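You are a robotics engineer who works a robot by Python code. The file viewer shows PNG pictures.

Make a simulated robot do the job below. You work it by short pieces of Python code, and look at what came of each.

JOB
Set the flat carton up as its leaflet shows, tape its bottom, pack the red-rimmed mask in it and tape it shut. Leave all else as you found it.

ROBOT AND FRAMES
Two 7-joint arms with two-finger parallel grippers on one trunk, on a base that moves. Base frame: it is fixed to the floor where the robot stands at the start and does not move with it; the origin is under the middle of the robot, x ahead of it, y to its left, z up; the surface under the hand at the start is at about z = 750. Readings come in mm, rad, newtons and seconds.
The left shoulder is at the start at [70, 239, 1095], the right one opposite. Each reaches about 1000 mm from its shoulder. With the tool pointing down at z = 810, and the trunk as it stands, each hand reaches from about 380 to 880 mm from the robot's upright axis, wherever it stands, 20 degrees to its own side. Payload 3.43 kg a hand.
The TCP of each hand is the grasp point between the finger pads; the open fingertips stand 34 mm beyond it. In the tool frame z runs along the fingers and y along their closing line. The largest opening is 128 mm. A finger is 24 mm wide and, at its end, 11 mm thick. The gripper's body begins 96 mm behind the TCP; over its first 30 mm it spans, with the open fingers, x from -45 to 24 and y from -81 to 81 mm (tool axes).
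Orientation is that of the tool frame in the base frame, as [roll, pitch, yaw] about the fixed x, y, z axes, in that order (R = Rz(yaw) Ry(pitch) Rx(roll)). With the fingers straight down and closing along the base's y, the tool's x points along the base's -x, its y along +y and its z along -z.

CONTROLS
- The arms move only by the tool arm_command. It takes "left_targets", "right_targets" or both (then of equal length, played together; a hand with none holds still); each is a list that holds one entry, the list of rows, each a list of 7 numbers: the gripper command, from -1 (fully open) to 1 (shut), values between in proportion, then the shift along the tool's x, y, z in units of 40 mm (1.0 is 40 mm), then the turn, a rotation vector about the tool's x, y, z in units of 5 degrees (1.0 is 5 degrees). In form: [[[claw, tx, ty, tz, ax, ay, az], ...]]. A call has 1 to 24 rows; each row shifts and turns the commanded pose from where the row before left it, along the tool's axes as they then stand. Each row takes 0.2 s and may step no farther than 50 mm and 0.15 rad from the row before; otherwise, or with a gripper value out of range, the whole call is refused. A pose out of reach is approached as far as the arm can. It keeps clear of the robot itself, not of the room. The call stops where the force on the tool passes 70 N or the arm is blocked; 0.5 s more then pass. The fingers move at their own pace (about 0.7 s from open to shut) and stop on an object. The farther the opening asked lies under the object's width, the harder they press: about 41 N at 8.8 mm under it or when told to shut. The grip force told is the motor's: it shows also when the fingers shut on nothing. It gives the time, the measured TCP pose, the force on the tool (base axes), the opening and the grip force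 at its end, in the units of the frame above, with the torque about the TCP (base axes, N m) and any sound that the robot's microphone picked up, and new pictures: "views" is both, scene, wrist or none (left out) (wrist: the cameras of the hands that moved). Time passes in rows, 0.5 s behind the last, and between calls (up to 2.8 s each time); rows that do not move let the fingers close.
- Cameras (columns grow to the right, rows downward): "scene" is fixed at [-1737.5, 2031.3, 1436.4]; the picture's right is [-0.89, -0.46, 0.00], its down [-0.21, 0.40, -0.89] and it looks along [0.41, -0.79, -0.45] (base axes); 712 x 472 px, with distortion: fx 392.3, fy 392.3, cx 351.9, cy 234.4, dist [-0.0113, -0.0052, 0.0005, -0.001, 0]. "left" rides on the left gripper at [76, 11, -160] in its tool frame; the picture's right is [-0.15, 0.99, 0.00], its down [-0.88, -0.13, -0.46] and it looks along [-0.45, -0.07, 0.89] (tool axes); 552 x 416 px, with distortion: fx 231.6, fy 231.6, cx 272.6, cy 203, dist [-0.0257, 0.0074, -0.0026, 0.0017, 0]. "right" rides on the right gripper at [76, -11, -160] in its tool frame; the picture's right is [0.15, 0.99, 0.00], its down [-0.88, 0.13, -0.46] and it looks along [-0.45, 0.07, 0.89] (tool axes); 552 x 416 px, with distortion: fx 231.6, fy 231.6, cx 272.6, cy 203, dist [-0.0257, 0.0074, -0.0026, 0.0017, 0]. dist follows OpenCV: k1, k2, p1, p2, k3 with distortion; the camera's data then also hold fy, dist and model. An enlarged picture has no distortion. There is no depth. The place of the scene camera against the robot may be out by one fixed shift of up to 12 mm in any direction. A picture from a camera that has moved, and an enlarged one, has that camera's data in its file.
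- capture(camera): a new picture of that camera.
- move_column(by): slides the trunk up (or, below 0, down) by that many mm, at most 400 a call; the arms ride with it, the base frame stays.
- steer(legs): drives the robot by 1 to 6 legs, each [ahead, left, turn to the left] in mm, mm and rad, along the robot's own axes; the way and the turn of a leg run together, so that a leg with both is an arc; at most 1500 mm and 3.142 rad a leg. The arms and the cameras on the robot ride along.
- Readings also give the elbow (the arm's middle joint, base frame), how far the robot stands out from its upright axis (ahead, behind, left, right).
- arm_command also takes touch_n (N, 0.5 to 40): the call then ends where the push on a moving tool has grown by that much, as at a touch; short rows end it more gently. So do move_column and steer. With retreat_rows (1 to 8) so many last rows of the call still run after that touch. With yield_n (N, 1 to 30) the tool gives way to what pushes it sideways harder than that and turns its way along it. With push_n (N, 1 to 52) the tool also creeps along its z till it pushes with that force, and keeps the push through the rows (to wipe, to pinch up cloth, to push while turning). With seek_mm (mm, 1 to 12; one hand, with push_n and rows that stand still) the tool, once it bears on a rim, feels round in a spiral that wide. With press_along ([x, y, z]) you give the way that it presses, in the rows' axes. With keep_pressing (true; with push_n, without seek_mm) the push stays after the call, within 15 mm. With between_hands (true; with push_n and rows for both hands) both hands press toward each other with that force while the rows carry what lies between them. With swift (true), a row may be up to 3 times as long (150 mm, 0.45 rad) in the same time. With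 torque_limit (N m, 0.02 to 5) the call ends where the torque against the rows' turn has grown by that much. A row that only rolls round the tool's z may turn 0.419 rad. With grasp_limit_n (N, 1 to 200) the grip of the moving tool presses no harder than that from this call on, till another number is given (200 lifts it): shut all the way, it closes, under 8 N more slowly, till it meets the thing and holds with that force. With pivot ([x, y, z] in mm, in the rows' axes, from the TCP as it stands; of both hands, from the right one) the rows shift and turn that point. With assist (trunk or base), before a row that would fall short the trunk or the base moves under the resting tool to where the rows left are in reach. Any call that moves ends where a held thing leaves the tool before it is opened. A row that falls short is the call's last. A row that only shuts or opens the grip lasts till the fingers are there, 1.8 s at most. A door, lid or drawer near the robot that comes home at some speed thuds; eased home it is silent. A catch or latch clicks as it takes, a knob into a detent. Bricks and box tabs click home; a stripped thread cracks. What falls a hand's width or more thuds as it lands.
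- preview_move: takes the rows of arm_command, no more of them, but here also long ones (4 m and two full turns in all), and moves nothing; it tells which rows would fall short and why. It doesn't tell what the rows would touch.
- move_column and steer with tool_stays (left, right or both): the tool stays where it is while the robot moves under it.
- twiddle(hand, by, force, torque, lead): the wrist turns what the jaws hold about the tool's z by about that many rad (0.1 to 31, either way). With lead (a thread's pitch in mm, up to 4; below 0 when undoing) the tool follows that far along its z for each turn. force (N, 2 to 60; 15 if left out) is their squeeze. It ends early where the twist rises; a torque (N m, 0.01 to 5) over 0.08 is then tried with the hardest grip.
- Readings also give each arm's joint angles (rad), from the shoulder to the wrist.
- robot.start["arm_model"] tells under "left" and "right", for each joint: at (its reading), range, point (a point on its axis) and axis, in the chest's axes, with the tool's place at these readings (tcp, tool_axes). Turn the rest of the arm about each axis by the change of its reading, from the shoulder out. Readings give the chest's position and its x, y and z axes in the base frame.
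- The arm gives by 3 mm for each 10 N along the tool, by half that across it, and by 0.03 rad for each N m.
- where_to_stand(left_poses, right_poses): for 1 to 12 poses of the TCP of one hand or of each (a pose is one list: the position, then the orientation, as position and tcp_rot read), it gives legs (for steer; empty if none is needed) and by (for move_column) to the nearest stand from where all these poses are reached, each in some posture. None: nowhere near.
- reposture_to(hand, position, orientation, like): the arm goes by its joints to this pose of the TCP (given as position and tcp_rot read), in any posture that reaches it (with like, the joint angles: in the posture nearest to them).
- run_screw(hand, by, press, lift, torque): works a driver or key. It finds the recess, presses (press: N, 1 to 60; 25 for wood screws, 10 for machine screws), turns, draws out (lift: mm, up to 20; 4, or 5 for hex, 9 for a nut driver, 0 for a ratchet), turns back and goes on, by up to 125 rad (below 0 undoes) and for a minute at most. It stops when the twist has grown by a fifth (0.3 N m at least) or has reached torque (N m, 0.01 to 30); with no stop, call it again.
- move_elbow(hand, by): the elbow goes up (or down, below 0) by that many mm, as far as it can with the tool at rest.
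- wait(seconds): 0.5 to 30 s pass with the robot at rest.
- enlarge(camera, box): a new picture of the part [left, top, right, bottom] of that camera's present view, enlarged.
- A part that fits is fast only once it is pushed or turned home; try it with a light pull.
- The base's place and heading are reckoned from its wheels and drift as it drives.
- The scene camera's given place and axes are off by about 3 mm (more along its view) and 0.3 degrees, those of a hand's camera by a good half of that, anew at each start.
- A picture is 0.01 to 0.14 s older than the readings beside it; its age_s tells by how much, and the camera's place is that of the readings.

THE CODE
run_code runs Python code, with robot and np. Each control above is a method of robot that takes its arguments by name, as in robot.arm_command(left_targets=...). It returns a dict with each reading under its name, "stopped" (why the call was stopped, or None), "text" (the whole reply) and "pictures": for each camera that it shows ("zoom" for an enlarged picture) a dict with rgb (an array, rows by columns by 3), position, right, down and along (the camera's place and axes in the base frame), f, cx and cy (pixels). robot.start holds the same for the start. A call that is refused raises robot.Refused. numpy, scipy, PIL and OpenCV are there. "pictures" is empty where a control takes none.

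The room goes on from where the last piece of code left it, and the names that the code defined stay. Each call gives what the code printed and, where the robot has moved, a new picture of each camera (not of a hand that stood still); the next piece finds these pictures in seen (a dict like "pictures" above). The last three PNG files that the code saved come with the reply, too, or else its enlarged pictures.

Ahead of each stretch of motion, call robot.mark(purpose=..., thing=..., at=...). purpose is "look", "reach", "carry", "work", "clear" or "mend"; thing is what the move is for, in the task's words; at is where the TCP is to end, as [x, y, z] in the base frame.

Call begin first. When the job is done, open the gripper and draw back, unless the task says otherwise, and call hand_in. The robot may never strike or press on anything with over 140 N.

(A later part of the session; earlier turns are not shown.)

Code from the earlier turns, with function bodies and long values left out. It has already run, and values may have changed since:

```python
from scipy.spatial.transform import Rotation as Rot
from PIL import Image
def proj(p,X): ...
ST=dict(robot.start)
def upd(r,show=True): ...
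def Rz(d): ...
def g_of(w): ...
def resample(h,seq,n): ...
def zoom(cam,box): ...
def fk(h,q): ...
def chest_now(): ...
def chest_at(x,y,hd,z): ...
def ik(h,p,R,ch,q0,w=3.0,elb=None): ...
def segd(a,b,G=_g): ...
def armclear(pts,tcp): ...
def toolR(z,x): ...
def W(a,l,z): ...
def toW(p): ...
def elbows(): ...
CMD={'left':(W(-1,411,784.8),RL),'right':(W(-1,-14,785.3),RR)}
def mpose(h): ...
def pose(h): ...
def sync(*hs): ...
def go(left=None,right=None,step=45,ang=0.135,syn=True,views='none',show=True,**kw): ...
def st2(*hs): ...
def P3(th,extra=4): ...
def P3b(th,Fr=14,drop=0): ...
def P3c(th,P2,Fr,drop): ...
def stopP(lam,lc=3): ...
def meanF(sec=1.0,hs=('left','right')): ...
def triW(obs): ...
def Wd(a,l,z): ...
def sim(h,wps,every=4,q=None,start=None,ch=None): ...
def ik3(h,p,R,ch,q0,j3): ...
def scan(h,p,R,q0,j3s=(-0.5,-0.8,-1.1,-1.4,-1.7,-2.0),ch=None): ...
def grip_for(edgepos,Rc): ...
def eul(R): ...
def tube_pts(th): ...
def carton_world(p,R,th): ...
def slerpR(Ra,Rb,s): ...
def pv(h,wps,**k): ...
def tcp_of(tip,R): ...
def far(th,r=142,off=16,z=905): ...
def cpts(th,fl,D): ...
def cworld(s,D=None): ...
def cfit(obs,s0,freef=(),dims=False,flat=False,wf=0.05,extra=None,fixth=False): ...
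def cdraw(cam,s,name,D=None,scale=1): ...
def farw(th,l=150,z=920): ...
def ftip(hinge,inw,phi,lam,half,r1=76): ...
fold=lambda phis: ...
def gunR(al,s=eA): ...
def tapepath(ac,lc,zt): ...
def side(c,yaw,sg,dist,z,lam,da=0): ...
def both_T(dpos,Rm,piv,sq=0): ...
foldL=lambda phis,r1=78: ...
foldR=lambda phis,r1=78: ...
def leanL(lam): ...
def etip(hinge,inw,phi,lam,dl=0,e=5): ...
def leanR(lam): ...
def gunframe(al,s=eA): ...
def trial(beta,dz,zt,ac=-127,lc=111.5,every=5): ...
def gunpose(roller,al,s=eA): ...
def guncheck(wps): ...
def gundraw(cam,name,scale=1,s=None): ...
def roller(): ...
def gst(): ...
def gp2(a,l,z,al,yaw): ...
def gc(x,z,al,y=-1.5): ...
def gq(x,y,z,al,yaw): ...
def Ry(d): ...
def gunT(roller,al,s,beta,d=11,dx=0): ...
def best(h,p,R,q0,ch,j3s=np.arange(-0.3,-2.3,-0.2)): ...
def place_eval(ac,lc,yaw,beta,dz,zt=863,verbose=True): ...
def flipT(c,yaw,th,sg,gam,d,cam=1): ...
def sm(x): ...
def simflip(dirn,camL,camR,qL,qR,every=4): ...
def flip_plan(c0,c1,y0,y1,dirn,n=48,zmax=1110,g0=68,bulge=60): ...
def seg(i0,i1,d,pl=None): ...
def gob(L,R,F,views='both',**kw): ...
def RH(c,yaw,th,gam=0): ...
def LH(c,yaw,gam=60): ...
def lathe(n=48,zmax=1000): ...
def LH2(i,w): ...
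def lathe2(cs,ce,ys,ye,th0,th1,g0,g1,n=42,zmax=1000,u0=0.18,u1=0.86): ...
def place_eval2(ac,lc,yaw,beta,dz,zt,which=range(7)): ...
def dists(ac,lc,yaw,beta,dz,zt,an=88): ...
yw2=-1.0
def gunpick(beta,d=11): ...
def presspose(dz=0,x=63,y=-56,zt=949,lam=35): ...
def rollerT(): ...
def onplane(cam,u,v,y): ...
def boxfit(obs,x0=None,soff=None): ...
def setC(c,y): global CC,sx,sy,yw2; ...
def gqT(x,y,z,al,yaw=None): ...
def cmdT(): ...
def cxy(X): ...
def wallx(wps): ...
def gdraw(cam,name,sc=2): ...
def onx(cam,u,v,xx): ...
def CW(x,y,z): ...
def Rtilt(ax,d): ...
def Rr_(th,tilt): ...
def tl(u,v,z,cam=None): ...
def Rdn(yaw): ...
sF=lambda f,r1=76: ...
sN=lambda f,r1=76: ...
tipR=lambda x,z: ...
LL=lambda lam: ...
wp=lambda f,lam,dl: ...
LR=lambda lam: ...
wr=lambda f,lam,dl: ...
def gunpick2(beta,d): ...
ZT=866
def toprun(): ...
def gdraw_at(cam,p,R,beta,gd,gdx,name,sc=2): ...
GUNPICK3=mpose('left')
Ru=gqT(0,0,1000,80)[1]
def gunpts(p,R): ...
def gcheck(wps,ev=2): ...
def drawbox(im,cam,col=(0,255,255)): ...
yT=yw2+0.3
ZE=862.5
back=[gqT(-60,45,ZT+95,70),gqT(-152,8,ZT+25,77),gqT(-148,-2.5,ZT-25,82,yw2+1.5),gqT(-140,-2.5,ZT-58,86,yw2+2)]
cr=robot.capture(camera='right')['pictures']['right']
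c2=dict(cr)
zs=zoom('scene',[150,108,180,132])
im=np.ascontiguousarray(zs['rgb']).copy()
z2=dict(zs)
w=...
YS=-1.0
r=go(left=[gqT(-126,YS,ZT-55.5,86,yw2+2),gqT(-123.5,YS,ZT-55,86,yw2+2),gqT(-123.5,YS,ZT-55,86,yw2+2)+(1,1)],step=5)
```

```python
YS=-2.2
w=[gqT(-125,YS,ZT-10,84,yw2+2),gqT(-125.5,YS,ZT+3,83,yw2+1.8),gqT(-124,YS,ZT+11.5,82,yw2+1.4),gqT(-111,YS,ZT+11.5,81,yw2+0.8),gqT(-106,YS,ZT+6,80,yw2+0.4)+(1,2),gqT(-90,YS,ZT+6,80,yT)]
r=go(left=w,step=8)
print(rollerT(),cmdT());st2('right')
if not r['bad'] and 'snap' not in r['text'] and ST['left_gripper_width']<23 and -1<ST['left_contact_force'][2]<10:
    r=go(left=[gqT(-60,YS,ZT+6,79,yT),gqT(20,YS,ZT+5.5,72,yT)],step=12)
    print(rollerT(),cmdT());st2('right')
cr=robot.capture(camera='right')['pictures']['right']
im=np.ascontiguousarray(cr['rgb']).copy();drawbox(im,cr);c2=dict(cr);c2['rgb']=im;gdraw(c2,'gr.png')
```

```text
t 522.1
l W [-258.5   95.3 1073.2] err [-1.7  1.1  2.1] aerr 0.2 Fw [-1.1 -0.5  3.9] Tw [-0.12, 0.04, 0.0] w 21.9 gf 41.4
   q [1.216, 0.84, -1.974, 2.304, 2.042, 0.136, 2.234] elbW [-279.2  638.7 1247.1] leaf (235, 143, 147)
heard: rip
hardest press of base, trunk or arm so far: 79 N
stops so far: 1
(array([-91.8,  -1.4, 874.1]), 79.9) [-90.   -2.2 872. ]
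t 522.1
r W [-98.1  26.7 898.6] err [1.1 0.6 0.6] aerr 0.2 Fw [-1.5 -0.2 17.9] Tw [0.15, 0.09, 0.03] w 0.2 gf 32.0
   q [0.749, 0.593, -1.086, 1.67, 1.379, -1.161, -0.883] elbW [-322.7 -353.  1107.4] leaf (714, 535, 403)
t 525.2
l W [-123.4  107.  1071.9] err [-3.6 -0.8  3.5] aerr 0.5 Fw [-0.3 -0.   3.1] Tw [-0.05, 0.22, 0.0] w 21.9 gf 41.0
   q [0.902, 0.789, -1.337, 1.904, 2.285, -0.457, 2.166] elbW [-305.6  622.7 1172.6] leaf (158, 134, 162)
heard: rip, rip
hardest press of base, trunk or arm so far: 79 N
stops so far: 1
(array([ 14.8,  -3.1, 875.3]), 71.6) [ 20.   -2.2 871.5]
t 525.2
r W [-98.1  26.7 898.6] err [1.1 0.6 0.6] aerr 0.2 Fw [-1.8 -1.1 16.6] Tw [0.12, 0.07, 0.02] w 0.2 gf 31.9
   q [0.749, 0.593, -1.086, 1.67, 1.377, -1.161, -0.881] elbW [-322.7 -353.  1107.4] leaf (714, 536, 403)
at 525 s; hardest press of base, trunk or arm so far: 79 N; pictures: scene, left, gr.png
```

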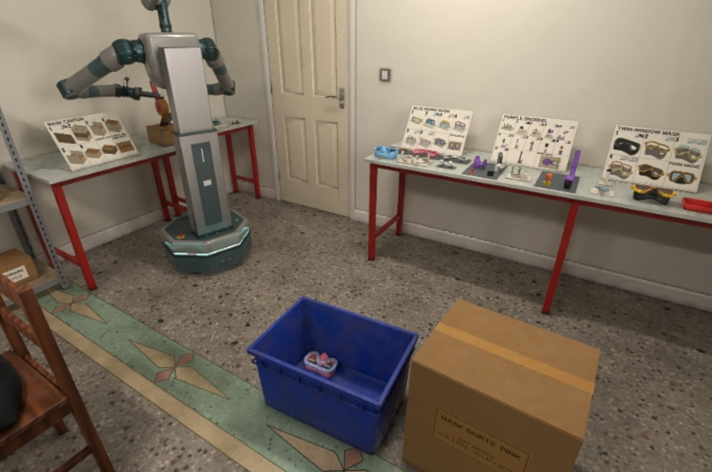

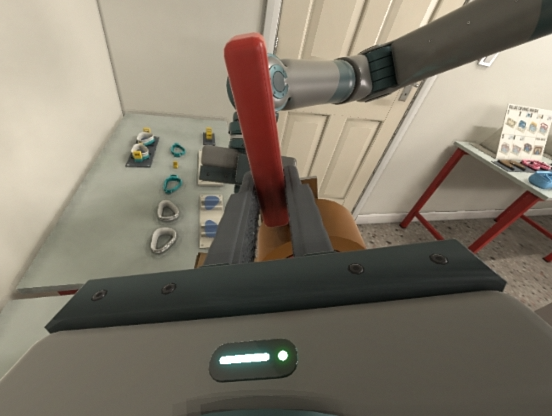

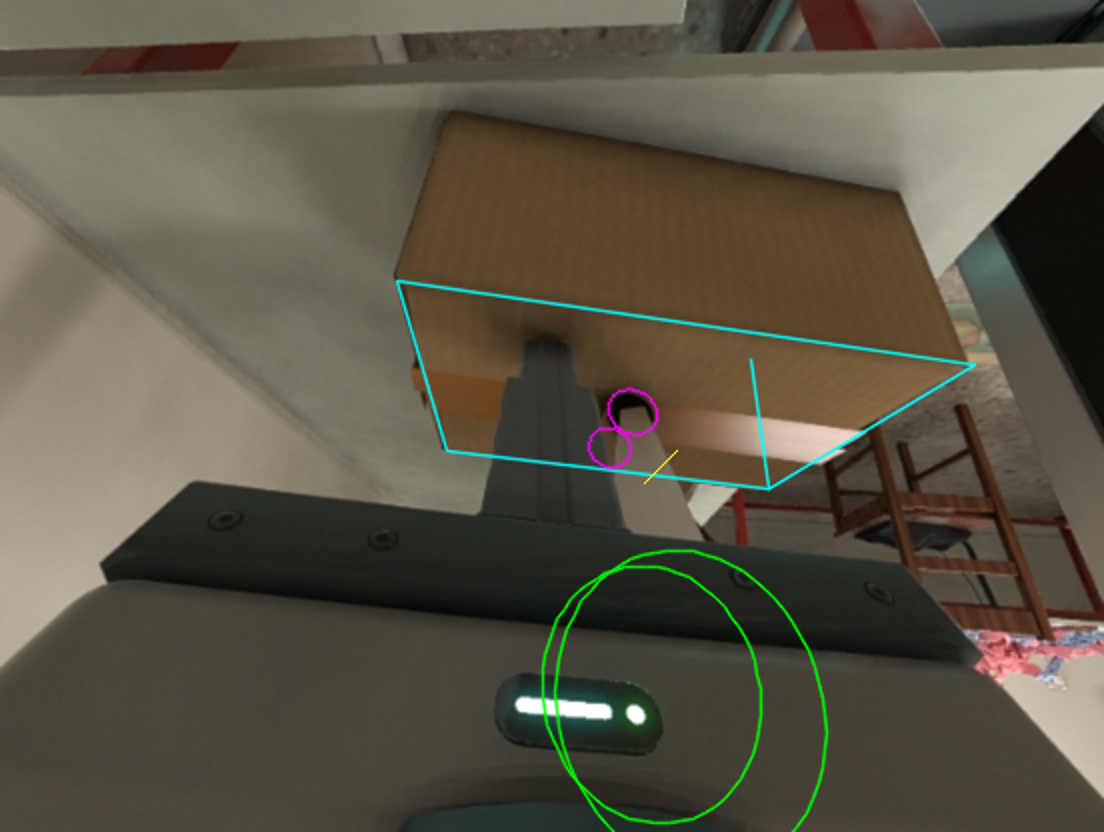

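```python
YS=-0.8;yF=yw2+2.8
w1=[gqT(64,YS,ZT+5,59,yT),gqT(108,YS,ZT+3.5,45,yT)]
w2=[gqT(125,YS,ZT+4,41,yw2+1),gqT(140,YS,ZT+3,38.5,yw2+2),gqT(139,YS,ZE-4,38.5,yF),gqT(128,YS,ZE-8,38.5,yF),gqT(128,YS,ZE-16,38.5,yF)+(1,2)]
w3=[gqT(139,YS,ZE-20,40,yF),gqT(139,YS,ZE-33,40,yF),gqT(127.5,YS,ZE-36,38.5,yF),gqT(127.5,YS,ZE-50,38.5,yF)]
print(wallx(w2+w3))
ok=pv('left',w1+w2+w3)
if ok:
    r=go(left=w1,step=12)
    print(rollerT(),cmdT())
    if not r['bad'] and 'snap' not in r['text']:
        r=go(left=w2,step=7)
        print(rollerT(),cmdT());st2('right')
        zr=zoom('right',[130,110,290,260]);gdraw(zr,'gr.png')
```

```text
[(1098, 1110), (1117, 1132), (1113, 1130), (1103, 1119), (1103, 1119), (1109, 1124), (1109, 1124), (1102, 1119), (1102, 1119)]
every row is in reach
t 529.1
l W [  52.8  126.8 1033.8] err [-0.5  0.2  2.5] aerr 1.4 Fw [-0.2 -1.7  3.8] Tw [-0.17, 0.72, 0.05] w 21.9 gf 41.0
   q [0.955, 0.443, -1.133, 1.014, 2.499, -1.11, 2.278] elbW [-233.9  499.4 1148.1] leaf (137, 136, 305)
heard: rip, rip, rip
hardest press of base, trunk or arm so far: 79 N
stops so far: 1
(array([103.8,  -0.9, 874.8]), 43.6) [108.   -0.8 869.5]
t 532.5
l W [ 92.5 135.4 996.6] err [ 3.1 -0.7  2.4] aerr 1.9 Fw [ 5.6  1.3 -3.7] Tw [0.22, -1.21, -0.02] w 22.0 gf 41.2
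   q [0.955, 0.298, -1.005, 0.667, 2.414, -1.276, 2.229] elbW [-214.9  440.1 1138.9] leaf (128, 127, 331)
heard: rip
hardest press of base, trunk or arm so far: 79 N
stops so far: 1
(array([136. ,  -1.4, 844.5]), 40.4) [128.   -0.8 846.5]
t 532.5
r W [-97.9  26.7 898.6] err [1.3 0.6 0.6] aerr 0.1 Fw [-3.5 -1.  17.5] Tw [0.16, 0.1, 0.05] w 0.2 gf 32.1
   q [0.747, 0.595, -1.086, 1.676, 1.377, -1.161, -0.88] elbW [-324.7 -356.8 1106.9] leaf (715, 538, 403)
at 533 s; hardest press of base, trunk or arm so far: 79 N; pictures: scene, left, gr.png
```

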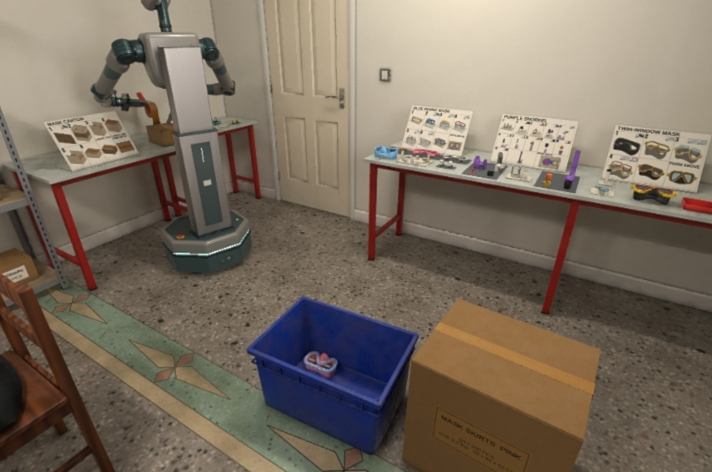

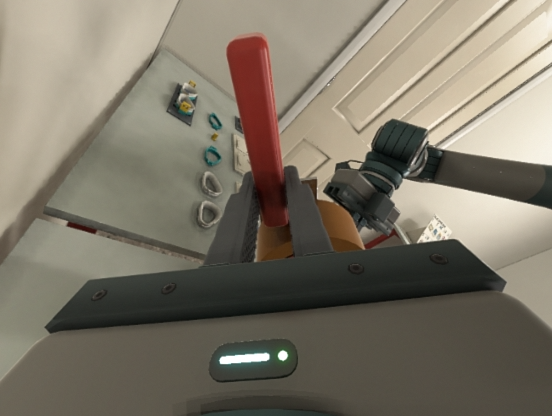

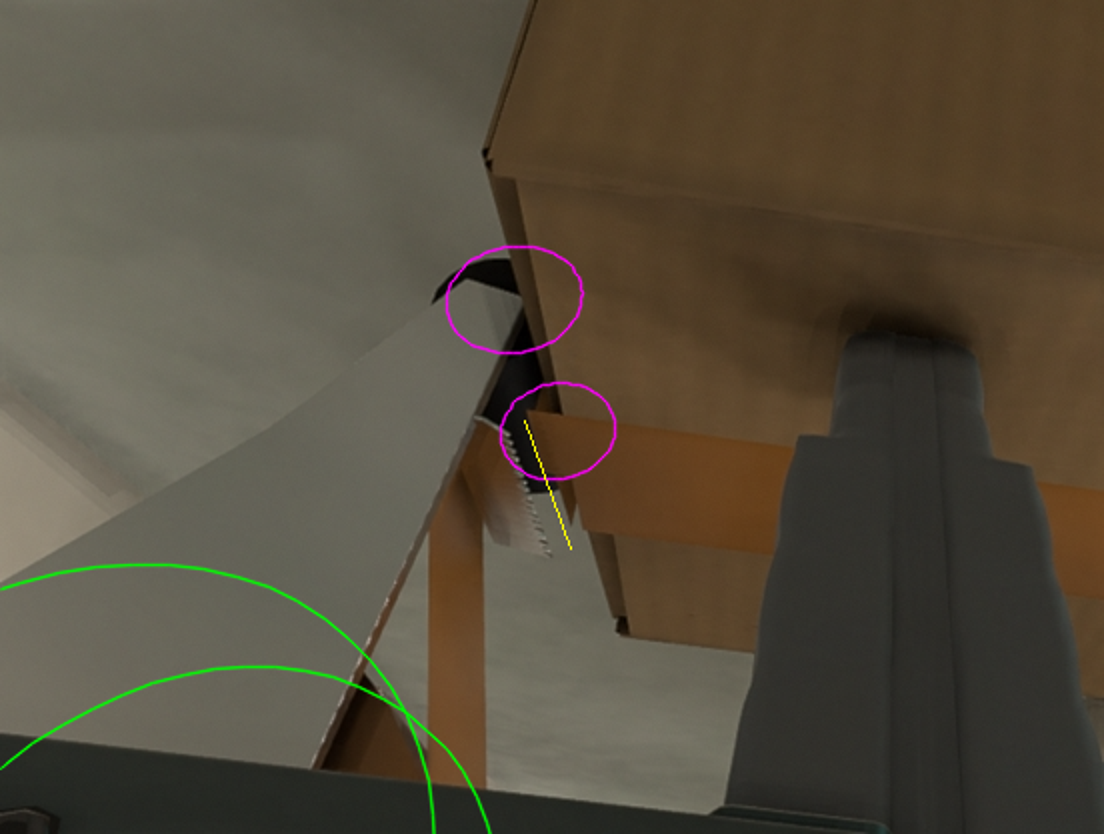

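```python
w3=[gqT(140,YS,ZE-19,40,yF)+(1,2),gqT(140,YS,ZE-33,40,yF),gqT(128,YS,ZE-35,38.5,yF)+(1,2),gqT(127.5,YS,ZE-49,38.5,yF)+(1,3)]
r=go(left=w3,step=7)
print(rollerT(),cmdT());st2('right')
zr=zoom('right',[130,90,290,240]);gdraw(zr,'gr.png')
```

```text
t 534.9
l W [ 91.2 136.5 961.6] err [2.2 0.4 0.4] aerr 1.8 Fw [ 6.5  2.  -3.2] Tw [0.27, -1.2, 0.0] w 22.0 gf 40.9
   q [0.967, 0.204, -0.986, 0.422, 2.405, -1.381, 2.103] elbW [-208.9  400.1 1141.3] leaf (129, 125, 331)
heard: rip
hardest press of base, trunk or arm so far: 79 N
stops so far: 1
(array([134.3,  -0.2, 809.9]), 40.3) [127.5  -0.8 813.5]
t 534.9
r W [-97.9  26.7 898.6] err [1.3 0.6 0.6] aerr 0.1 Fw [-2.4 -0.7 17.3] Tw [0.19, 0.14, 0.03] w 0.2 gf 31.1
   q [0.747, 0.595, -1.086, 1.676, 1.377, -1.161, -0.88] elbW [-324.7 -356.8 1106.9] leaf (715, 538, 403)
at 535 s; hardest press of base, trunk or arm so far: 79 N; pictures: scene, left, gr.png
```

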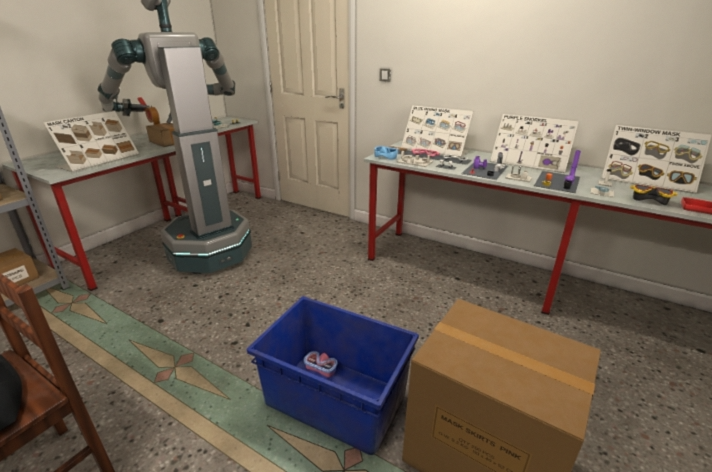

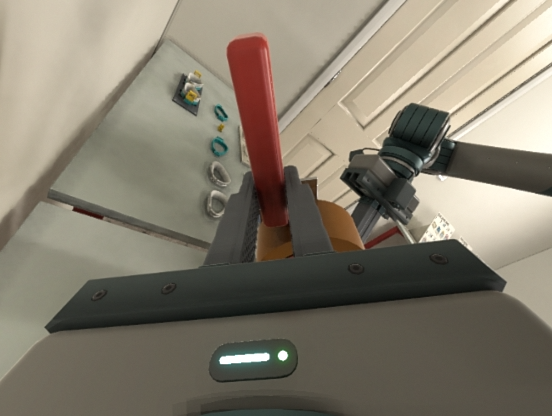

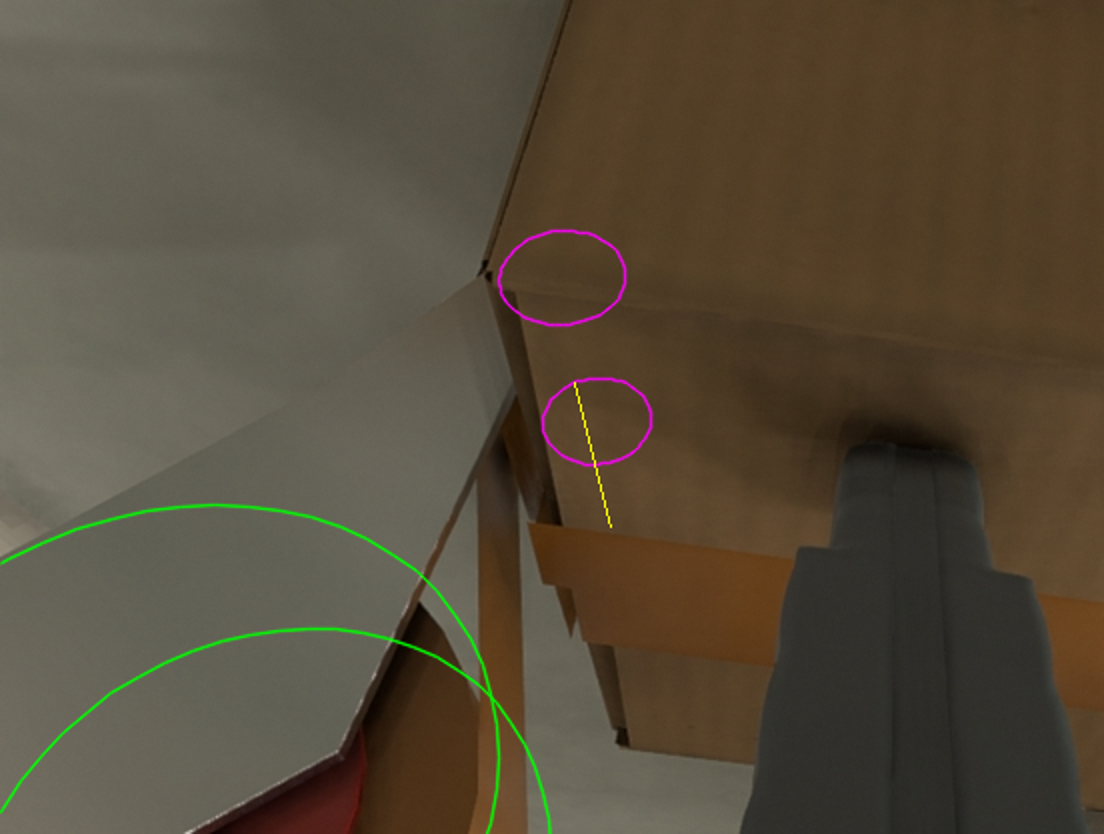

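```python
w4=[gqT(127.5,YS,ZE-66,40,yF)]
if pv('left',w4):
    r=go(left=w4,step=7)
    print(rollerT(),cmdT())
```

```text
every row is in reach
t 536.4
l W [ 88.4 135.4 947.2] err [ 3.3 -0.  -0.4] aerr 1.7 Fw [ 6.3  0.9 -4.8] Tw [0.15, -1.14, 0.08] w 22.0 gf 40.8
   q [0.962, 0.182, -0.977, 0.363, 2.395, -1.396, 2.042] elbW [-209.6  388.6 1140.2] leaf (127, 122, 327)
heard: snap, rip
hardest press of base, trunk or arm so far: 79 N
stops so far: 1
(array([135.4,  -0.7, 792.2]), 41.8) [127.5  -0.8 796.5]
at 536 s; hardest press of base, trunk or arm so far: 79 N; pictures: scene, left
```

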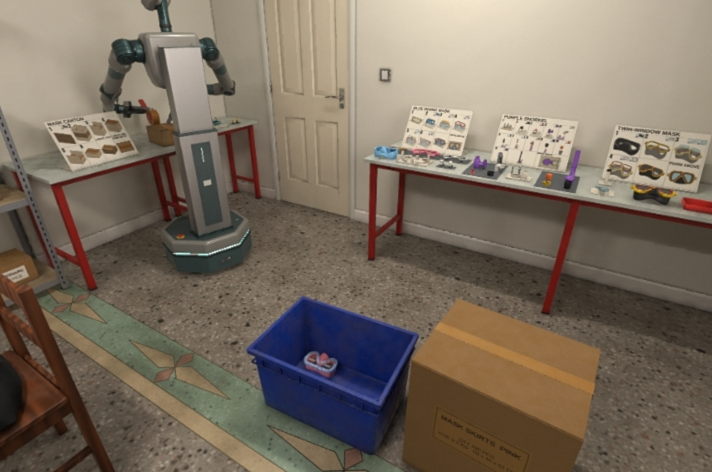

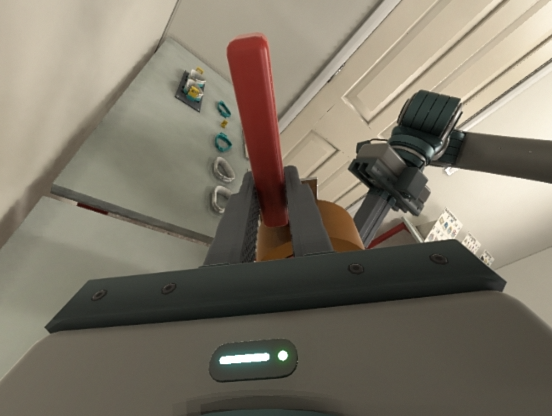

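```python
w=[gqT(130.5,YS,ZE-67,41.5,yF),gqT(130.8,YS,ZE-53,44,yF)]
robot.mark(purpose='work',thing='tape (cut it off)',at=[float(v) for v in gqT(132.5,YS,ZE-53,54,yF)[0]])
r=go(left=w,step=8,ang=0.04)
print(rollerT(),cmdT())
```

```text
t 537.7
l W [ 79.1 134.4 970.1] err [1.5 0.2 0.8] aerr 1.5 Fw [ 4.5 -0.3 -3.4] Tw [0.19, -1.02, 0.02] w 22.0 gf 41.0
   q [0.901, 0.305, -0.974, 0.707, 2.365, -1.241, 2.138] elbW [-228.   444.2 1126. ] leaf (110, 106, 314)
hardest press of base, trunk or arm so far: 79 N
stops so far: 1
(array([136.4,   0.2, 807.3]), 45.5) [130.8  -0.8 809.5]
at 538 s; hardest press of base, trunk or arm so far: 79 N; pictures: scene, left
```

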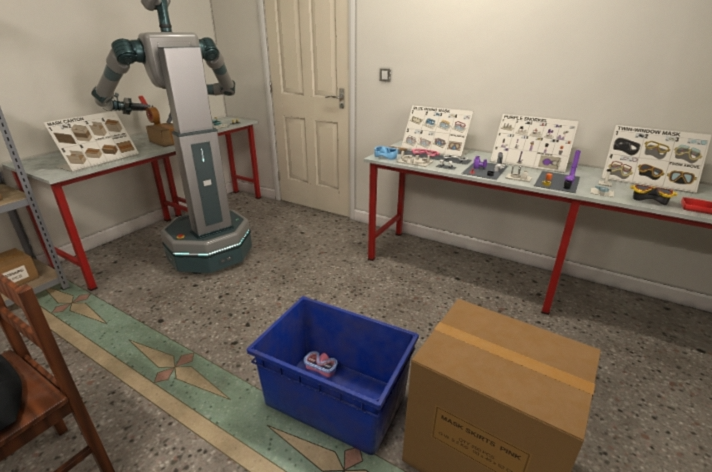

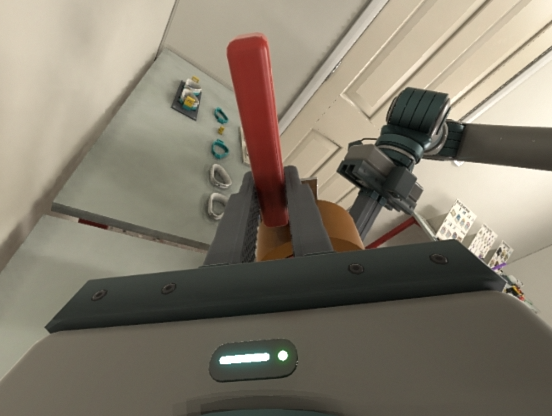

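```python
w=[gqT(131,YS,ZE-53,47,yF),gqT(132.5,YS,ZE-53,53.5,yF)+(1,4)]
r=go(left=w,step=8,ang=0.04)
print(rollerT(),cmdT());st2('right')
```

```text
t 539.5
l W [ 52.2 131.  989.1] err [0.6 0.7 2.4] aerr 1.6 Fw [ 5.8  0.2 -2.5] Tw [0.17, -1.03, 0.02] w 22.0 gf 41.2
   q [0.829, 0.415, -0.96, 1.023, 2.3, -1.073, 2.126] elbW [-260.6  490.1 1114.2] leaf (95, 91, 282)
heard: snap
hardest press of base, trunk or arm so far: 79 N
stops so far: 1
(array([138.2,   0. , 809.4]), 55.2) [132.5  -0.8 809.5]
t 539.5
r W [-97.9  26.7 898.6] err [1.3 0.6 0.6] aerr 0.1 Fw [-3.1 -0.2 17.2] Tw [0.15, 0.12, -0.01] w 0.2 gf 31.8
   q [0.747, 0.595, -1.086, 1.674, 1.377, -1.161, -0.881] elbW [-324.7 -356.8 1106.9] leaf (715, 538, 403)
at 539 s; hardest press of base, trunk or arm so far: 79 N; pictures: scene, left
```

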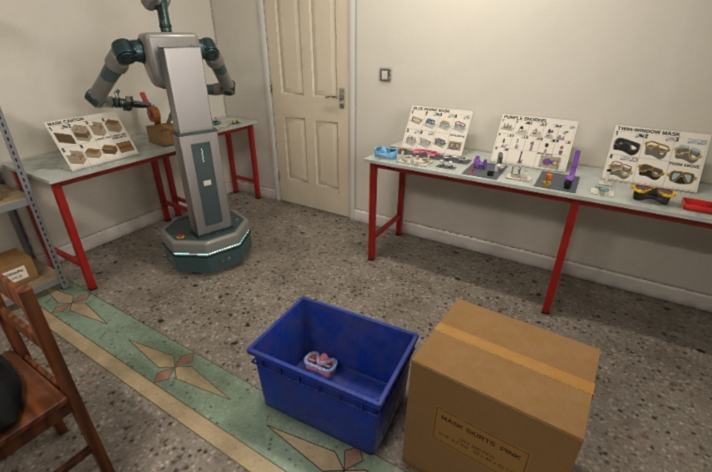

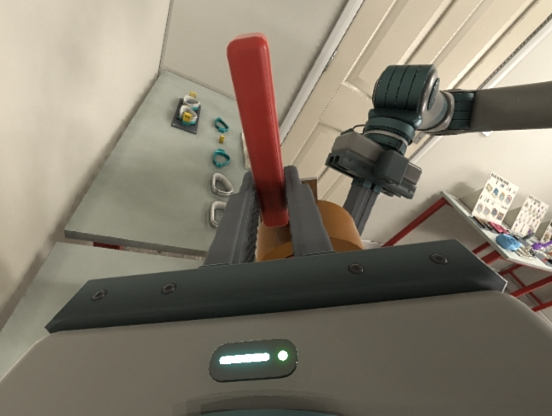

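```python
pg,Rg=GUNPICK3
wl=[gqT(150,YS,ZE-50,53,yF),gqT(150,5,ZT+35,55,yF),gqT(70,70,ZT+135,64)]
Rw=wl[2][1]
home=[(W(-125,385,1245),slerpR(Rg,Rw,.62)),(W(-105,570,1110),slerpR(Rg,Rw,.24)),(pg+np.array([0,0,130]),Rg),(pg+np.array([0,0,18]),Rg)]
sim('left',wl+home,every=2);print(wallx(wl+home));gcheck(wl+home,2)
pr,Rr=mpose('right')
look=presspose(100,x=235,y=-85,zt=866)
wr_=[(pr+np.array([0,0,28]),Rr,1),presspose(50,x=120,y=-70,zt=866)+(1,),look+(g_of(90),)]
sim('right',wr_,every=3,start=(pr,Rr))
```

```text
0 [ 70.6 132.2 988.9] [0.87, 0.36, -0.95, 0.86, 2.32, -1.16, 2.1] 0.0 0.0 elbW [-240.4  463.2 1120.9] wr [  71.   363.8 1034.5] (104, 101, 304)
2 [  66.1  135.5 1050. ] [0.9, 0.45, -0.96, 1.08, 2.31, -1.08, 2.24] 0.0 0.0 elbW [-242.9  499.2 1138.1] wr [  65.5  366.8 1096.3] (122, 122, 308)
4 [  35.4  149.6 1108.3] [0.91, 0.58, -0.96, 1.34, 2.29, -1.0, 2.36] 0.0 0.0 elbW [-258.5  548.3 1155.4] wr [  35.2  380.7 1156.1] (139, 139, 300)
6 [ -21.6  174.5 1164. ] [0.9, 0.74, -0.94, 1.64, 2.27, -0.92, 2.45] 0.0 0.0 elbW [-289.3  606.3 1177.2] wr [ -19.9  405.1 1214.1] (160, 160, 284)
8 [ -58.4  209.  1197.7] [0.89, 0.89, -0.93, 1.84, 2.28, -0.81, 2.6] 0.0 0.0 elbW [-326.7  656.7 1203.3] wr [ -72.   438.9 1249.1] (187, 187, 272)
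10 [ -75.   253.  1209.5] [0.88, 1.07, -0.96, 1.98, 2.28, -0.65, 2.85] 0.0 0.0 elbW [-372.1  701.8 1237.9] wr [-120.2  477.8 1265.4] (226, 226, 259)
12 [ -91.7  297.  1221.3] [1.1, 1.26, -1.25, 2.1, 2.39, -0.46, 3.0] 0.0 0.0 elbW [-414.2  739.6 1307.7] wr [-165.6  511.2 1287.3] (301, 279, 255)
14 [-108.3  341.  1233.2] [1.98, 1.38, -2.21, 2.19, 2.65, -0.3, 3.0] 0.0 0.0 elbW [-452.7  756.5 1396.3] wr [-206.4  539.9 1314. ] (395, 304, 254)
15 [-116.7  363.  1239.1] [2.31, 1.38, -2.57, 2.2, 2.76, -0.28, 3.0] 5.9 1.6 elbW [-469.9  759.2 1416.8] wr [-218.5  554.7 1320.1] (419, 308, 252)
16 [-125.  385. 1245.] [2.3, 1.42, -2.57, 2.17, 2.81, -0.3, 3.0] 23.8 5.9 elbW [-481.6  763.  1404.4] wr [-219.9  571.3 1308.9] (410, 298, 251)
17 [-122.8  405.6 1230. ] [2.25, 1.44, -2.57, 2.15, 2.86, -0.28, 3.0] 34.0 8.2 elbW [-484.8  764.2 1396.3] wr [-220.9  582.7 1287.8] (404, 278, 238)
18 [-120.6  426.1 1215. ] [2.19, 1.48, -2.57, 2.13, 2.86, -0.24, 3.0] 42.3 10.7 elbW [-496.7  767.1 1382.8] wr [-230.7  595.6 1263.7] (395, 253, 227)
19 [-118.3  446.7 1200. ] [2.14, 1.51, -2.57, 2.12, 2.86, -0.2, 3.0] 50.8 13.5 elbW [-509.6  769.3 1370.9] wr [-242.8  607.  1241.1] (389, 229, 218)
20 [-116.1  467.2 1185. ] [2.09, 1.55, -2.57, 2.11, 2.86, -0.15, 3.0] 59.2 16.4 elbW [-523.   770.9 1360.7] wr [-256.7  616.7 1220.5] (385, 207, 203)
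21 [-113.9  487.8 1170. ] [0.3, 1.72, -0.85, 2.19, 2.86, -0.09, 3.0] 55.7 18.3 elbW [-552.   770.6 1416.9] wr [-296.8  633.  1242.8] (448, 226, 200)
22 [-111.7  508.3 1155. ] [0.5, 1.71, -1.08, 2.17, 2.86, -0.06, 3.0] 65.5 22.1 elbW [-562.1  771.9 1406.6] wr [-307.9  642.7 1224.7] (444, 208, 186)
23 [-109.4  528.9 1140. ] [0.73, 1.71, -1.35, 2.15, 2.86, -0.02, 3.0] 75.3 26.1 elbW [-572.2  772.8 1394.9] wr [-319.   651.1 1206.6] (438, 190, 171)
24 [-107.2  549.4 1125. ] [1.0, 1.7, -1.65, 2.13, 2.86, 0.02, 3.0] 84.8 30.2 elbW [-582.2  773.2 1381.8] wr [-329.9  657.8 1188.3] (432, 173, 155)
25 [-105.  570. 1110.] [1.29, 1.71, -1.97, 2.11, 2.86, 0.07, 3.0] 94.1 34.4 elbW [-592.2  772.9 1366.8] wr [-340.6  662.5 1169.6] (425, 156, 138)
26 [-103.5  590.5 1078.7] [1.71, 1.72, -2.42, 2.07, 2.86, 0.12, 3.0] 98.7 37.6 elbW [-597.7  771.6 1340.9] wr [-347.7  665.3 1139.6] (408, 128, 108)
27 [-102.   610.9 1047.3] [1.82, 1.73, -2.57, 2.03, 2.86, 0.14, 3.0] 102.8 41.1 elbW [-603.9  770.4 1331.5] wr [-357.4  674.  1121.1] (404, 113, 86)
28 [-100.5  631.4 1016. ] [1.78, 1.74, -2.57, 2.0, 2.86, 0.15, 3.0] 108.3 44.9 elbW [-609.3  770.  1332.2] wr [-368.   687.2 1110.1] (408, 105, 69)
29 [-99.1 651.8 984.6] [1.75, 1.75, -2.57, 1.96, 2.86, 0.15, 3.0] 116.1 49.1 elbW [-613.4  769.7 1333.2] wr [-377.9  700.7 1100.5] (411, 100, 53)
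30 [-97.6 672.3 953.2] [1.72, 1.76, -2.57, 1.92, 2.86, 0.15, 3.0] 126.3 53.6 elbW [-616.3  769.5 1334.5] wr [-387.1  714.2 1092. ] (414, 96, 39)
31 [-96.1 692.7 921.9] [1.7, 1.76, -2.57, 1.88, 2.86, 0.15, 3.0] 138.9 58.4 elbW [-618.3  769.4 1335.9] wr [-395.7  727.6 1084.8] (417, 93, 27)
32 [-96.1 692.7 884.6] [1.66, 1.72, -2.57, 1.84, 2.86, 0.11, 3.0] 144.6 58.0 elbW [-603.3  771.1 1339.5] wr [-391.5  735.7 1078.1] (410, 84, 16)
33 [-96.1 692.7 847.2] [1.62, 1.68, -2.57, 1.8, 2.86, 0.08, 3.0] 153.1 57.8 elbW [-586.6  772.3 1342. ] wr [-386.3  742.  1071.2] (402, 74, 10)
34 [-96.1 692.7 809.9] [1.58, 1.63, -2.57, 1.77, 2.86, 0.06, 3.0] 163.7 57.9 elbW [-568.3  772.7 1343.3] wr [-379.9  746.5 1063.7] (392, 63, 4)
[(1074, 1078), (1068, 1070), (981, 972), (852, 937), (916, 988), (1030, 1039), (1030, 1039)]
[ 70.6 132.2 988.9] leaflet 328 box 0 minz 800.0 mina -65.0 maxX 1049.0
[  66.1  135.5 1050. ] leaflet 315 box 14 minz 859.0 mina -66.0 maxX 1044.0
[  35.4  149.6 1108.3] leaflet 289 box 47 minz 913.0 mina -93.0 maxX 1016.0
[ -21.6  174.5 1164. ] leaflet 242 box 97 minz 963.0 mina -145.0 maxX 964.0
[ -58.4  209.  1197.7] leaflet 204 box 134 minz 1000.0 mina -185.0 maxX 948.0
[ -75.   253.  1209.5] leaflet 167 box 160 minz 1026.0 mina -218.0 maxX 965.0
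[ -91.7  297.  1221.3] leaflet 143 box 194 minz 1056.0 mina -248.0 maxX 979.0
[-108.3  341.  1233.2] leaflet 145 box 231 minz 1088.0 mina -268.0 maxX 989.0
[-125.  385. 1245.] leaflet 166 box 270 minz 1121.0 mina -287.0 maxX 993.0
[-120.6  426.1 1215. ] leaflet 148 box 270 minz 1113.0 mina -278.0 maxX 1011.0
[-116.1  467.2 1185. ] leaflet 126 box 269 minz 1103.0 mina -260.0 maxX 1024.0
[-111.7  508.3 1155. ] leaflet 105 box 269 minz 1090.0 mina -233.0 maxX 1031.0
[-107.2  549.4 1125. ] leaflet 93 box 270 minz 1074.0 mina -199.0 maxX 1035.0
[-103.5  590.5 1078.7] leaflet 93 box 263 minz 1037.0 mina -162.0 maxX 1042.0
[-100.5  631.4 1016. ] leaflet 112 box 258 minz 977.0 mina -123.0 maxX 1073.0
[-97.6 672.3 953.2] leaflet 168 box 277 minz 914.0 mina -127.0 maxX 1105.0
[-96.1 692.7 884.6] leaflet 220 box 295 minz 845.0 mina -135.0 maxX 1118.0
[-96.1 692.7 809.9] leaflet 256 box 295 minz 771.0 mina -135.0 maxX 1118.0
0 [-97.9  26.7 926.6] [0.78, 0.6, -1.08, 1.71, 1.39, -1.19, -0.84] 0.0 0.0 elbW [-314.1 -358.6 1116.3] wr [ -84.7 -110.1 1118.5] (716, 541, 401)
3 [ -1.7  15.1 967.4] [0.94, 0.5, -1.04, 1.41, 1.5, -1.3, -1.0] 0.0 0.0 elbW [-259.9 -321.  1150.9] wr [  11.6 -119.7 1160.7] (701, 592, 451)
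5 [  75.6   12.6 1000.7] [1.07, 0.37, -1.02, 1.08, 1.56, -1.38, -1.17] 0.0 0.0 elbW [-214.6 -271.4 1188.8] wr [  88.9 -122.2 1194. ] (677, 635, 494)
at 539 s; hardest press of base, trunk or arm so far: 79 N; pictures: none, as the robot has not moved
```

```python
print(np.degrees(Rot.from_matrix(Rg.T@Ru).magnitude()))
wl=[gqT(150,YS,ZE-50,53,yF),gqT(150,5,ZT+35,55,yF),gqT(70,70,ZT+135,66)]
home=[(W(-95,250,1255),slerpR(Rg,Ru,.88)),(W(-160,395,1240),slerpR(Rg,Ru,.58)),(W(-105,570,1100),slerpR(Rg,Ru,.22)),(pg+np.array([0,0,130]),Rg),(pg+np.array([0,0,18]),Rg)]
sim('left',wl+home,every=2);print(wallx(wl+home));gcheck(wl+home,2)
pv('left',wl+home)
```

```text
175.12143904842924
0 [ 70.6 132.2 988.9] [0.87, 0.36, -0.95, 0.86, 2.32, -1.16, 2.1] 0.0 0.0 elbW [-240.4  463.2 1120.9] wr [  71.   363.8 1034.5] (104, 101, 304)
2 [  66.1  135.5 1050. ] [0.9, 0.45, -0.96, 1.08, 2.31, -1.08, 2.24] 0.0 0.0 elbW [-242.9  499.2 1138.1] wr [  65.5  366.8 1096.3] (122, 122, 308)
4 [  33.7  149.4 1108.8] [0.91, 0.58, -0.96, 1.35, 2.28, -0.99, 2.35] 0.0 0.0 elbW [-259.6  549.7 1155.1] wr [  33.2  380.4 1156.8] (139, 139, 298)
6 [ -26.6  174.  1165.4] [0.89, 0.75, -0.94, 1.66, 2.26, -0.91, 2.44] 0.0 0.0 elbW [-292.3  609.6 1177.3] wr [ -26.2  404.5 1216.1] (160, 160, 281)
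8 [ -64.4  199.1 1205.9] [0.9, 0.84, -0.88, 1.8, 2.26, -0.93, 2.38] 0.0 0.0 elbW [-312.4  641.1 1196.5] wr [ -57.   428.7 1260. ] (180, 180, 286)
10 [ -79.7  224.5 1230.5] [0.9, 0.88, -0.82, 1.82, 2.29, -1.05, 2.2] 0.0 0.0 elbW [-319.   652.6 1207.2] wr [ -59.8  452.  1290.3] (191, 191, 298)
12 [ -95.  250. 1255.] [0.92, 0.91, -0.76, 1.83, 2.31, -1.16, 2.03] 0.0 0.0 elbW [-324.7  663.2 1219.4] wr [ -64.3  473.9 1323. ] (203, 203, 307)
14 [-113.6  291.4 1250.7] [0.92, 0.93, -0.71, 1.77, 2.35, -1.37, 1.78] 0.0 0.0 elbW [-330.5  670.2 1225.2] wr [ -56.   504.9 1333.3] (209, 209, 283)
16 [-132.1  332.9 1246.4] [0.93, 0.96, -0.68, 1.73, 2.35, -1.56, 1.55] 0.0 0.0 elbW [-335.8  677.6 1233.7] wr [ -53.2  530.9 1347.7] (218, 218, 259)
18 [-150.7  374.3 1242.1] [0.94, 0.99, -0.65, 1.72, 2.32, -1.73, 1.32] 0.0 0.0 elbW [-343.3  686.4 1243.1] wr [ -57.4  553.  1364.9] (228, 228, 240)
20 [-153.9  414.4 1224.4] [0.94, 1.0, -0.63, 1.68, 2.24, -1.88, 1.06] 0.0 0.0 elbW [-346.5  689.7 1246.5] wr [ -54.1  572.  1369.2] (231, 231, 221)
22 [-141.7  453.3 1193.3] [0.94, 1.0, -0.63, 1.61, 2.1, -1.98, 0.75] 0.0 0.0 elbW [-345.4  688.2 1244.3] wr [ -43.1  589.3 1359.2] (229, 229, 203)
24 [-129.4  492.2 1162.2] [0.95, 1.02, -0.68, 1.56, 1.95, -2.01, 0.41] 0.0 0.0 elbW [-351.3  694.1 1250.4] wr [ -39.3  607.  1347.7] (235, 235, 190)
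26 [-117.2  531.1 1131.1] [0.92, 1.05, -0.68, 1.53, 1.8, -1.99, 0.08] 0.0 0.0 elbW [-361.5  700.2 1250.3] wr [ -42.2  626.2 1333.7] (237, 237, 185)
28 [-105.  570. 1100.] [0.88, 1.08, -0.68, 1.52, 1.66, -1.91, -0.25] 0.0 0.0 elbW [-377.1  709.  1250.7] wr [ -50.9  648.1 1316.1] (239, 239, 188)
30 [-101.4  619.1 1028.8] [0.74, 1.15, -0.69, 1.49, 1.55, -1.68, -0.62] 0.0 0.0 elbW [-411.2  722.4 1242.7] wr [ -75.5  682.8 1254.6] (239, 229, 187)
32 [-97.9 668.2 957.5] [0.59, 1.18, -0.68, 1.41, 1.49, -1.42, -0.99] 0.0 0.0 elbW [-438.8  729.3 1232.3] wr [-103.7  723.  1187. ] (239, 199, 207)
34 [-96.1 692.7 884.6] [0.49, 1.13, -0.68, 1.27, 1.47, -1.24, -1.23] 0.0 0.0 elbW [-443.1  719.7 1204.7] wr [-118.4  745.4 1113.6] (218, 150, 209)
36 [-96.1 692.7 809.9] [0.48, 1.01, -0.71, 1.1, 1.44, -1.15, -1.34] 0.0 0.0 elbW [-427.9  694.  1165.2] wr [-118.4  745.4 1038.9] (181, 98, 207)
[(1074, 1078), (1068, 1070), (973, 962), (985, 925), (1018, 911), (1059, 1001), (1030, 1039), (1030, 1039)]
[ 70.6 132.2 988.9] leaflet 328 box 0 minz 800.0 mina -65.0 maxX 1049.0
[  66.1  135.5 1050. ] leaflet 315 box 14 minz 859.0 mina -66.0 maxX 1044.0
[  33.7  149.4 1108.8] leaflet 288 box 47 minz 913.0 mina -94.0 maxX 1014.0
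[ -26.6  174.  1165.4] leaflet 242 box 97 minz 963.0 mina -148.0 maxX 957.0
[ -64.4  199.1 1205.9] leaflet 207 box 131 minz 997.0 mina -173.0 maxX 915.0
[ -79.7  224.5 1230.5] leaflet 188 box 153 minz 1019.0 mina -174.0 maxX 911.0
[ -95.  250. 1255.] leaflet 181 box 183 minz 1048.0 mina -175.0 maxX 944.0
[-113.6  291.4 1250.7] leaflet 149 box 197 minz 1053.0 mina -177.0 maxX 971.0
[-132.1  332.9 1246.4] leaflet 131 box 218 minz 1056.0 mina -184.0 maxX 992.0
[-150.7  374.3 1242.1] leaflet 117 box 242 minz 1063.0 mina -218.0 maxX 1005.0
[-153.9  414.4 1224.4] leaflet 122 box 257 minz 1061.0 mina -234.0 maxX 1021.0
[-141.7  453.3 1193.3] leaflet 141 box 263 minz 1048.0 mina -228.0 maxX 1044.0
[-129.4  492.2 1162.2] leaflet 155 box 268 minz 1037.0 mina -218.0 maxX 1068.0
[-117.2  531.1 1131.1] leaflet 157 box 272 minz 1024.0 mina -204.0 maxX 1084.0
[-105.  570. 1100.] leaflet 145 box 276 minz 1010.0 mina -184.0 maxX 1099.0
[-101.4  619.1 1028.8] leaflet 146 box 268 minz 959.0 mina -168.0 maxX 1110.0
[-97.9 668.2 957.5] leaflet 196 box 280 minz 909.0 mina -147.0 maxX 1117.0
[-96.1 692.7 884.6] leaflet 220 box 295 minz 845.0 mina -135.0 maxX 1118.0
[-96.1 692.7 809.9] leaflet 256 box 295 minz 771.0 mina -135.0 maxX 1118.0
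every row is in reach
at 539 s; hardest press of base, trunk or arm so far: 79 N; pictures: scene
```

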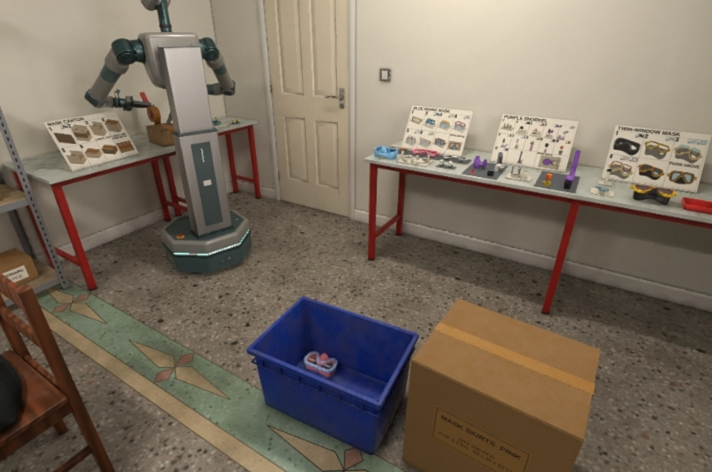

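```python
robot.mark(purpose='clear',thing='carton',at=[float(v) for v in wl[1][0]])
r=go(left=[wl[0]+(1,2),wl[1]],step=25)
if not r['bad']:
    sync('right')
    robot.mark(purpose='clear',thing='carton',at=[float(v) for v in look[0]])
    r=go(left=[wl[2]],right=wr_,step=32,views='wrist')
    cr=r['pictures']['right']
    u,v=proj(cr,CW(60,0,830))[0];print(u,v)
    zr=zoom('right',[u-90,v-75,u+110,v+75]);Image.fromarray(np.clip((zr['rgb'].astype(float)-10)*1.5,0,255).astype(np.uint8)).resize((zr['rgb'].shape[1]*2,zr['rgb'].shape[0]*2)).save('far.png')
    zs=zoom('scene',[140,112,184,150]);Image.fromarray(zs['rgb']).resize((zs['rgb'].shape[1]*2,zs['rgb'].shape[0]*2)).save('gs.png')
```

```text
t 542.0
l W [  64.5  136.5 1082.7] err [ 0.6 -0.6  2.2] aerr 0.4 Fw [-0.3 -0.4 -4.8] Tw [0.06, -0.2, -0.03] w 22.0 gf 40.8
   q [0.937, 0.497, -0.991, 1.185, 2.313, -1.028, 2.311] elbW [-243.7  521.1 1150.2] leaf (139, 139, 313)
hardest press of base, trunk or arm so far: 79 N
stops so far: 1
t 544.9
l W [ -56.8  187.  1194.3] err [-0.1  0.6  0.7] aerr 0.6 Fw [-0.5 -0.7 -4.5] Tw [0.07, -0.23, 0.0] w 22.0 gf 40.9
   q [0.925, 0.836, -0.958, 1.815, 2.26, -0.852, 2.477] elbW [-307.2  640.8 1202.2] leaf (184, 184, 282)
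r W [ 75.9  13.2 992.8] err [ 0.3  0.6 -7.9] aerr 0.5 Fw [-0.6  0.5  0.3] Tw [-0.0, -0.02, 0.03] w 89.9 gf 0.0
   q [1.056, 0.379, -1.011, 1.105, 1.536, -1.377, -1.154] elbW [-218.  -275.4 1184.2] leaf (677, 631, 494)
hardest press of base, trunk or arm so far: 79 N
stops so far: 1
385.4233612021695 153.60924290811042
at 545 s; hardest press of base, trunk or arm so far: 79 N; pictures: scene, right, left, far.png, gs.png
```

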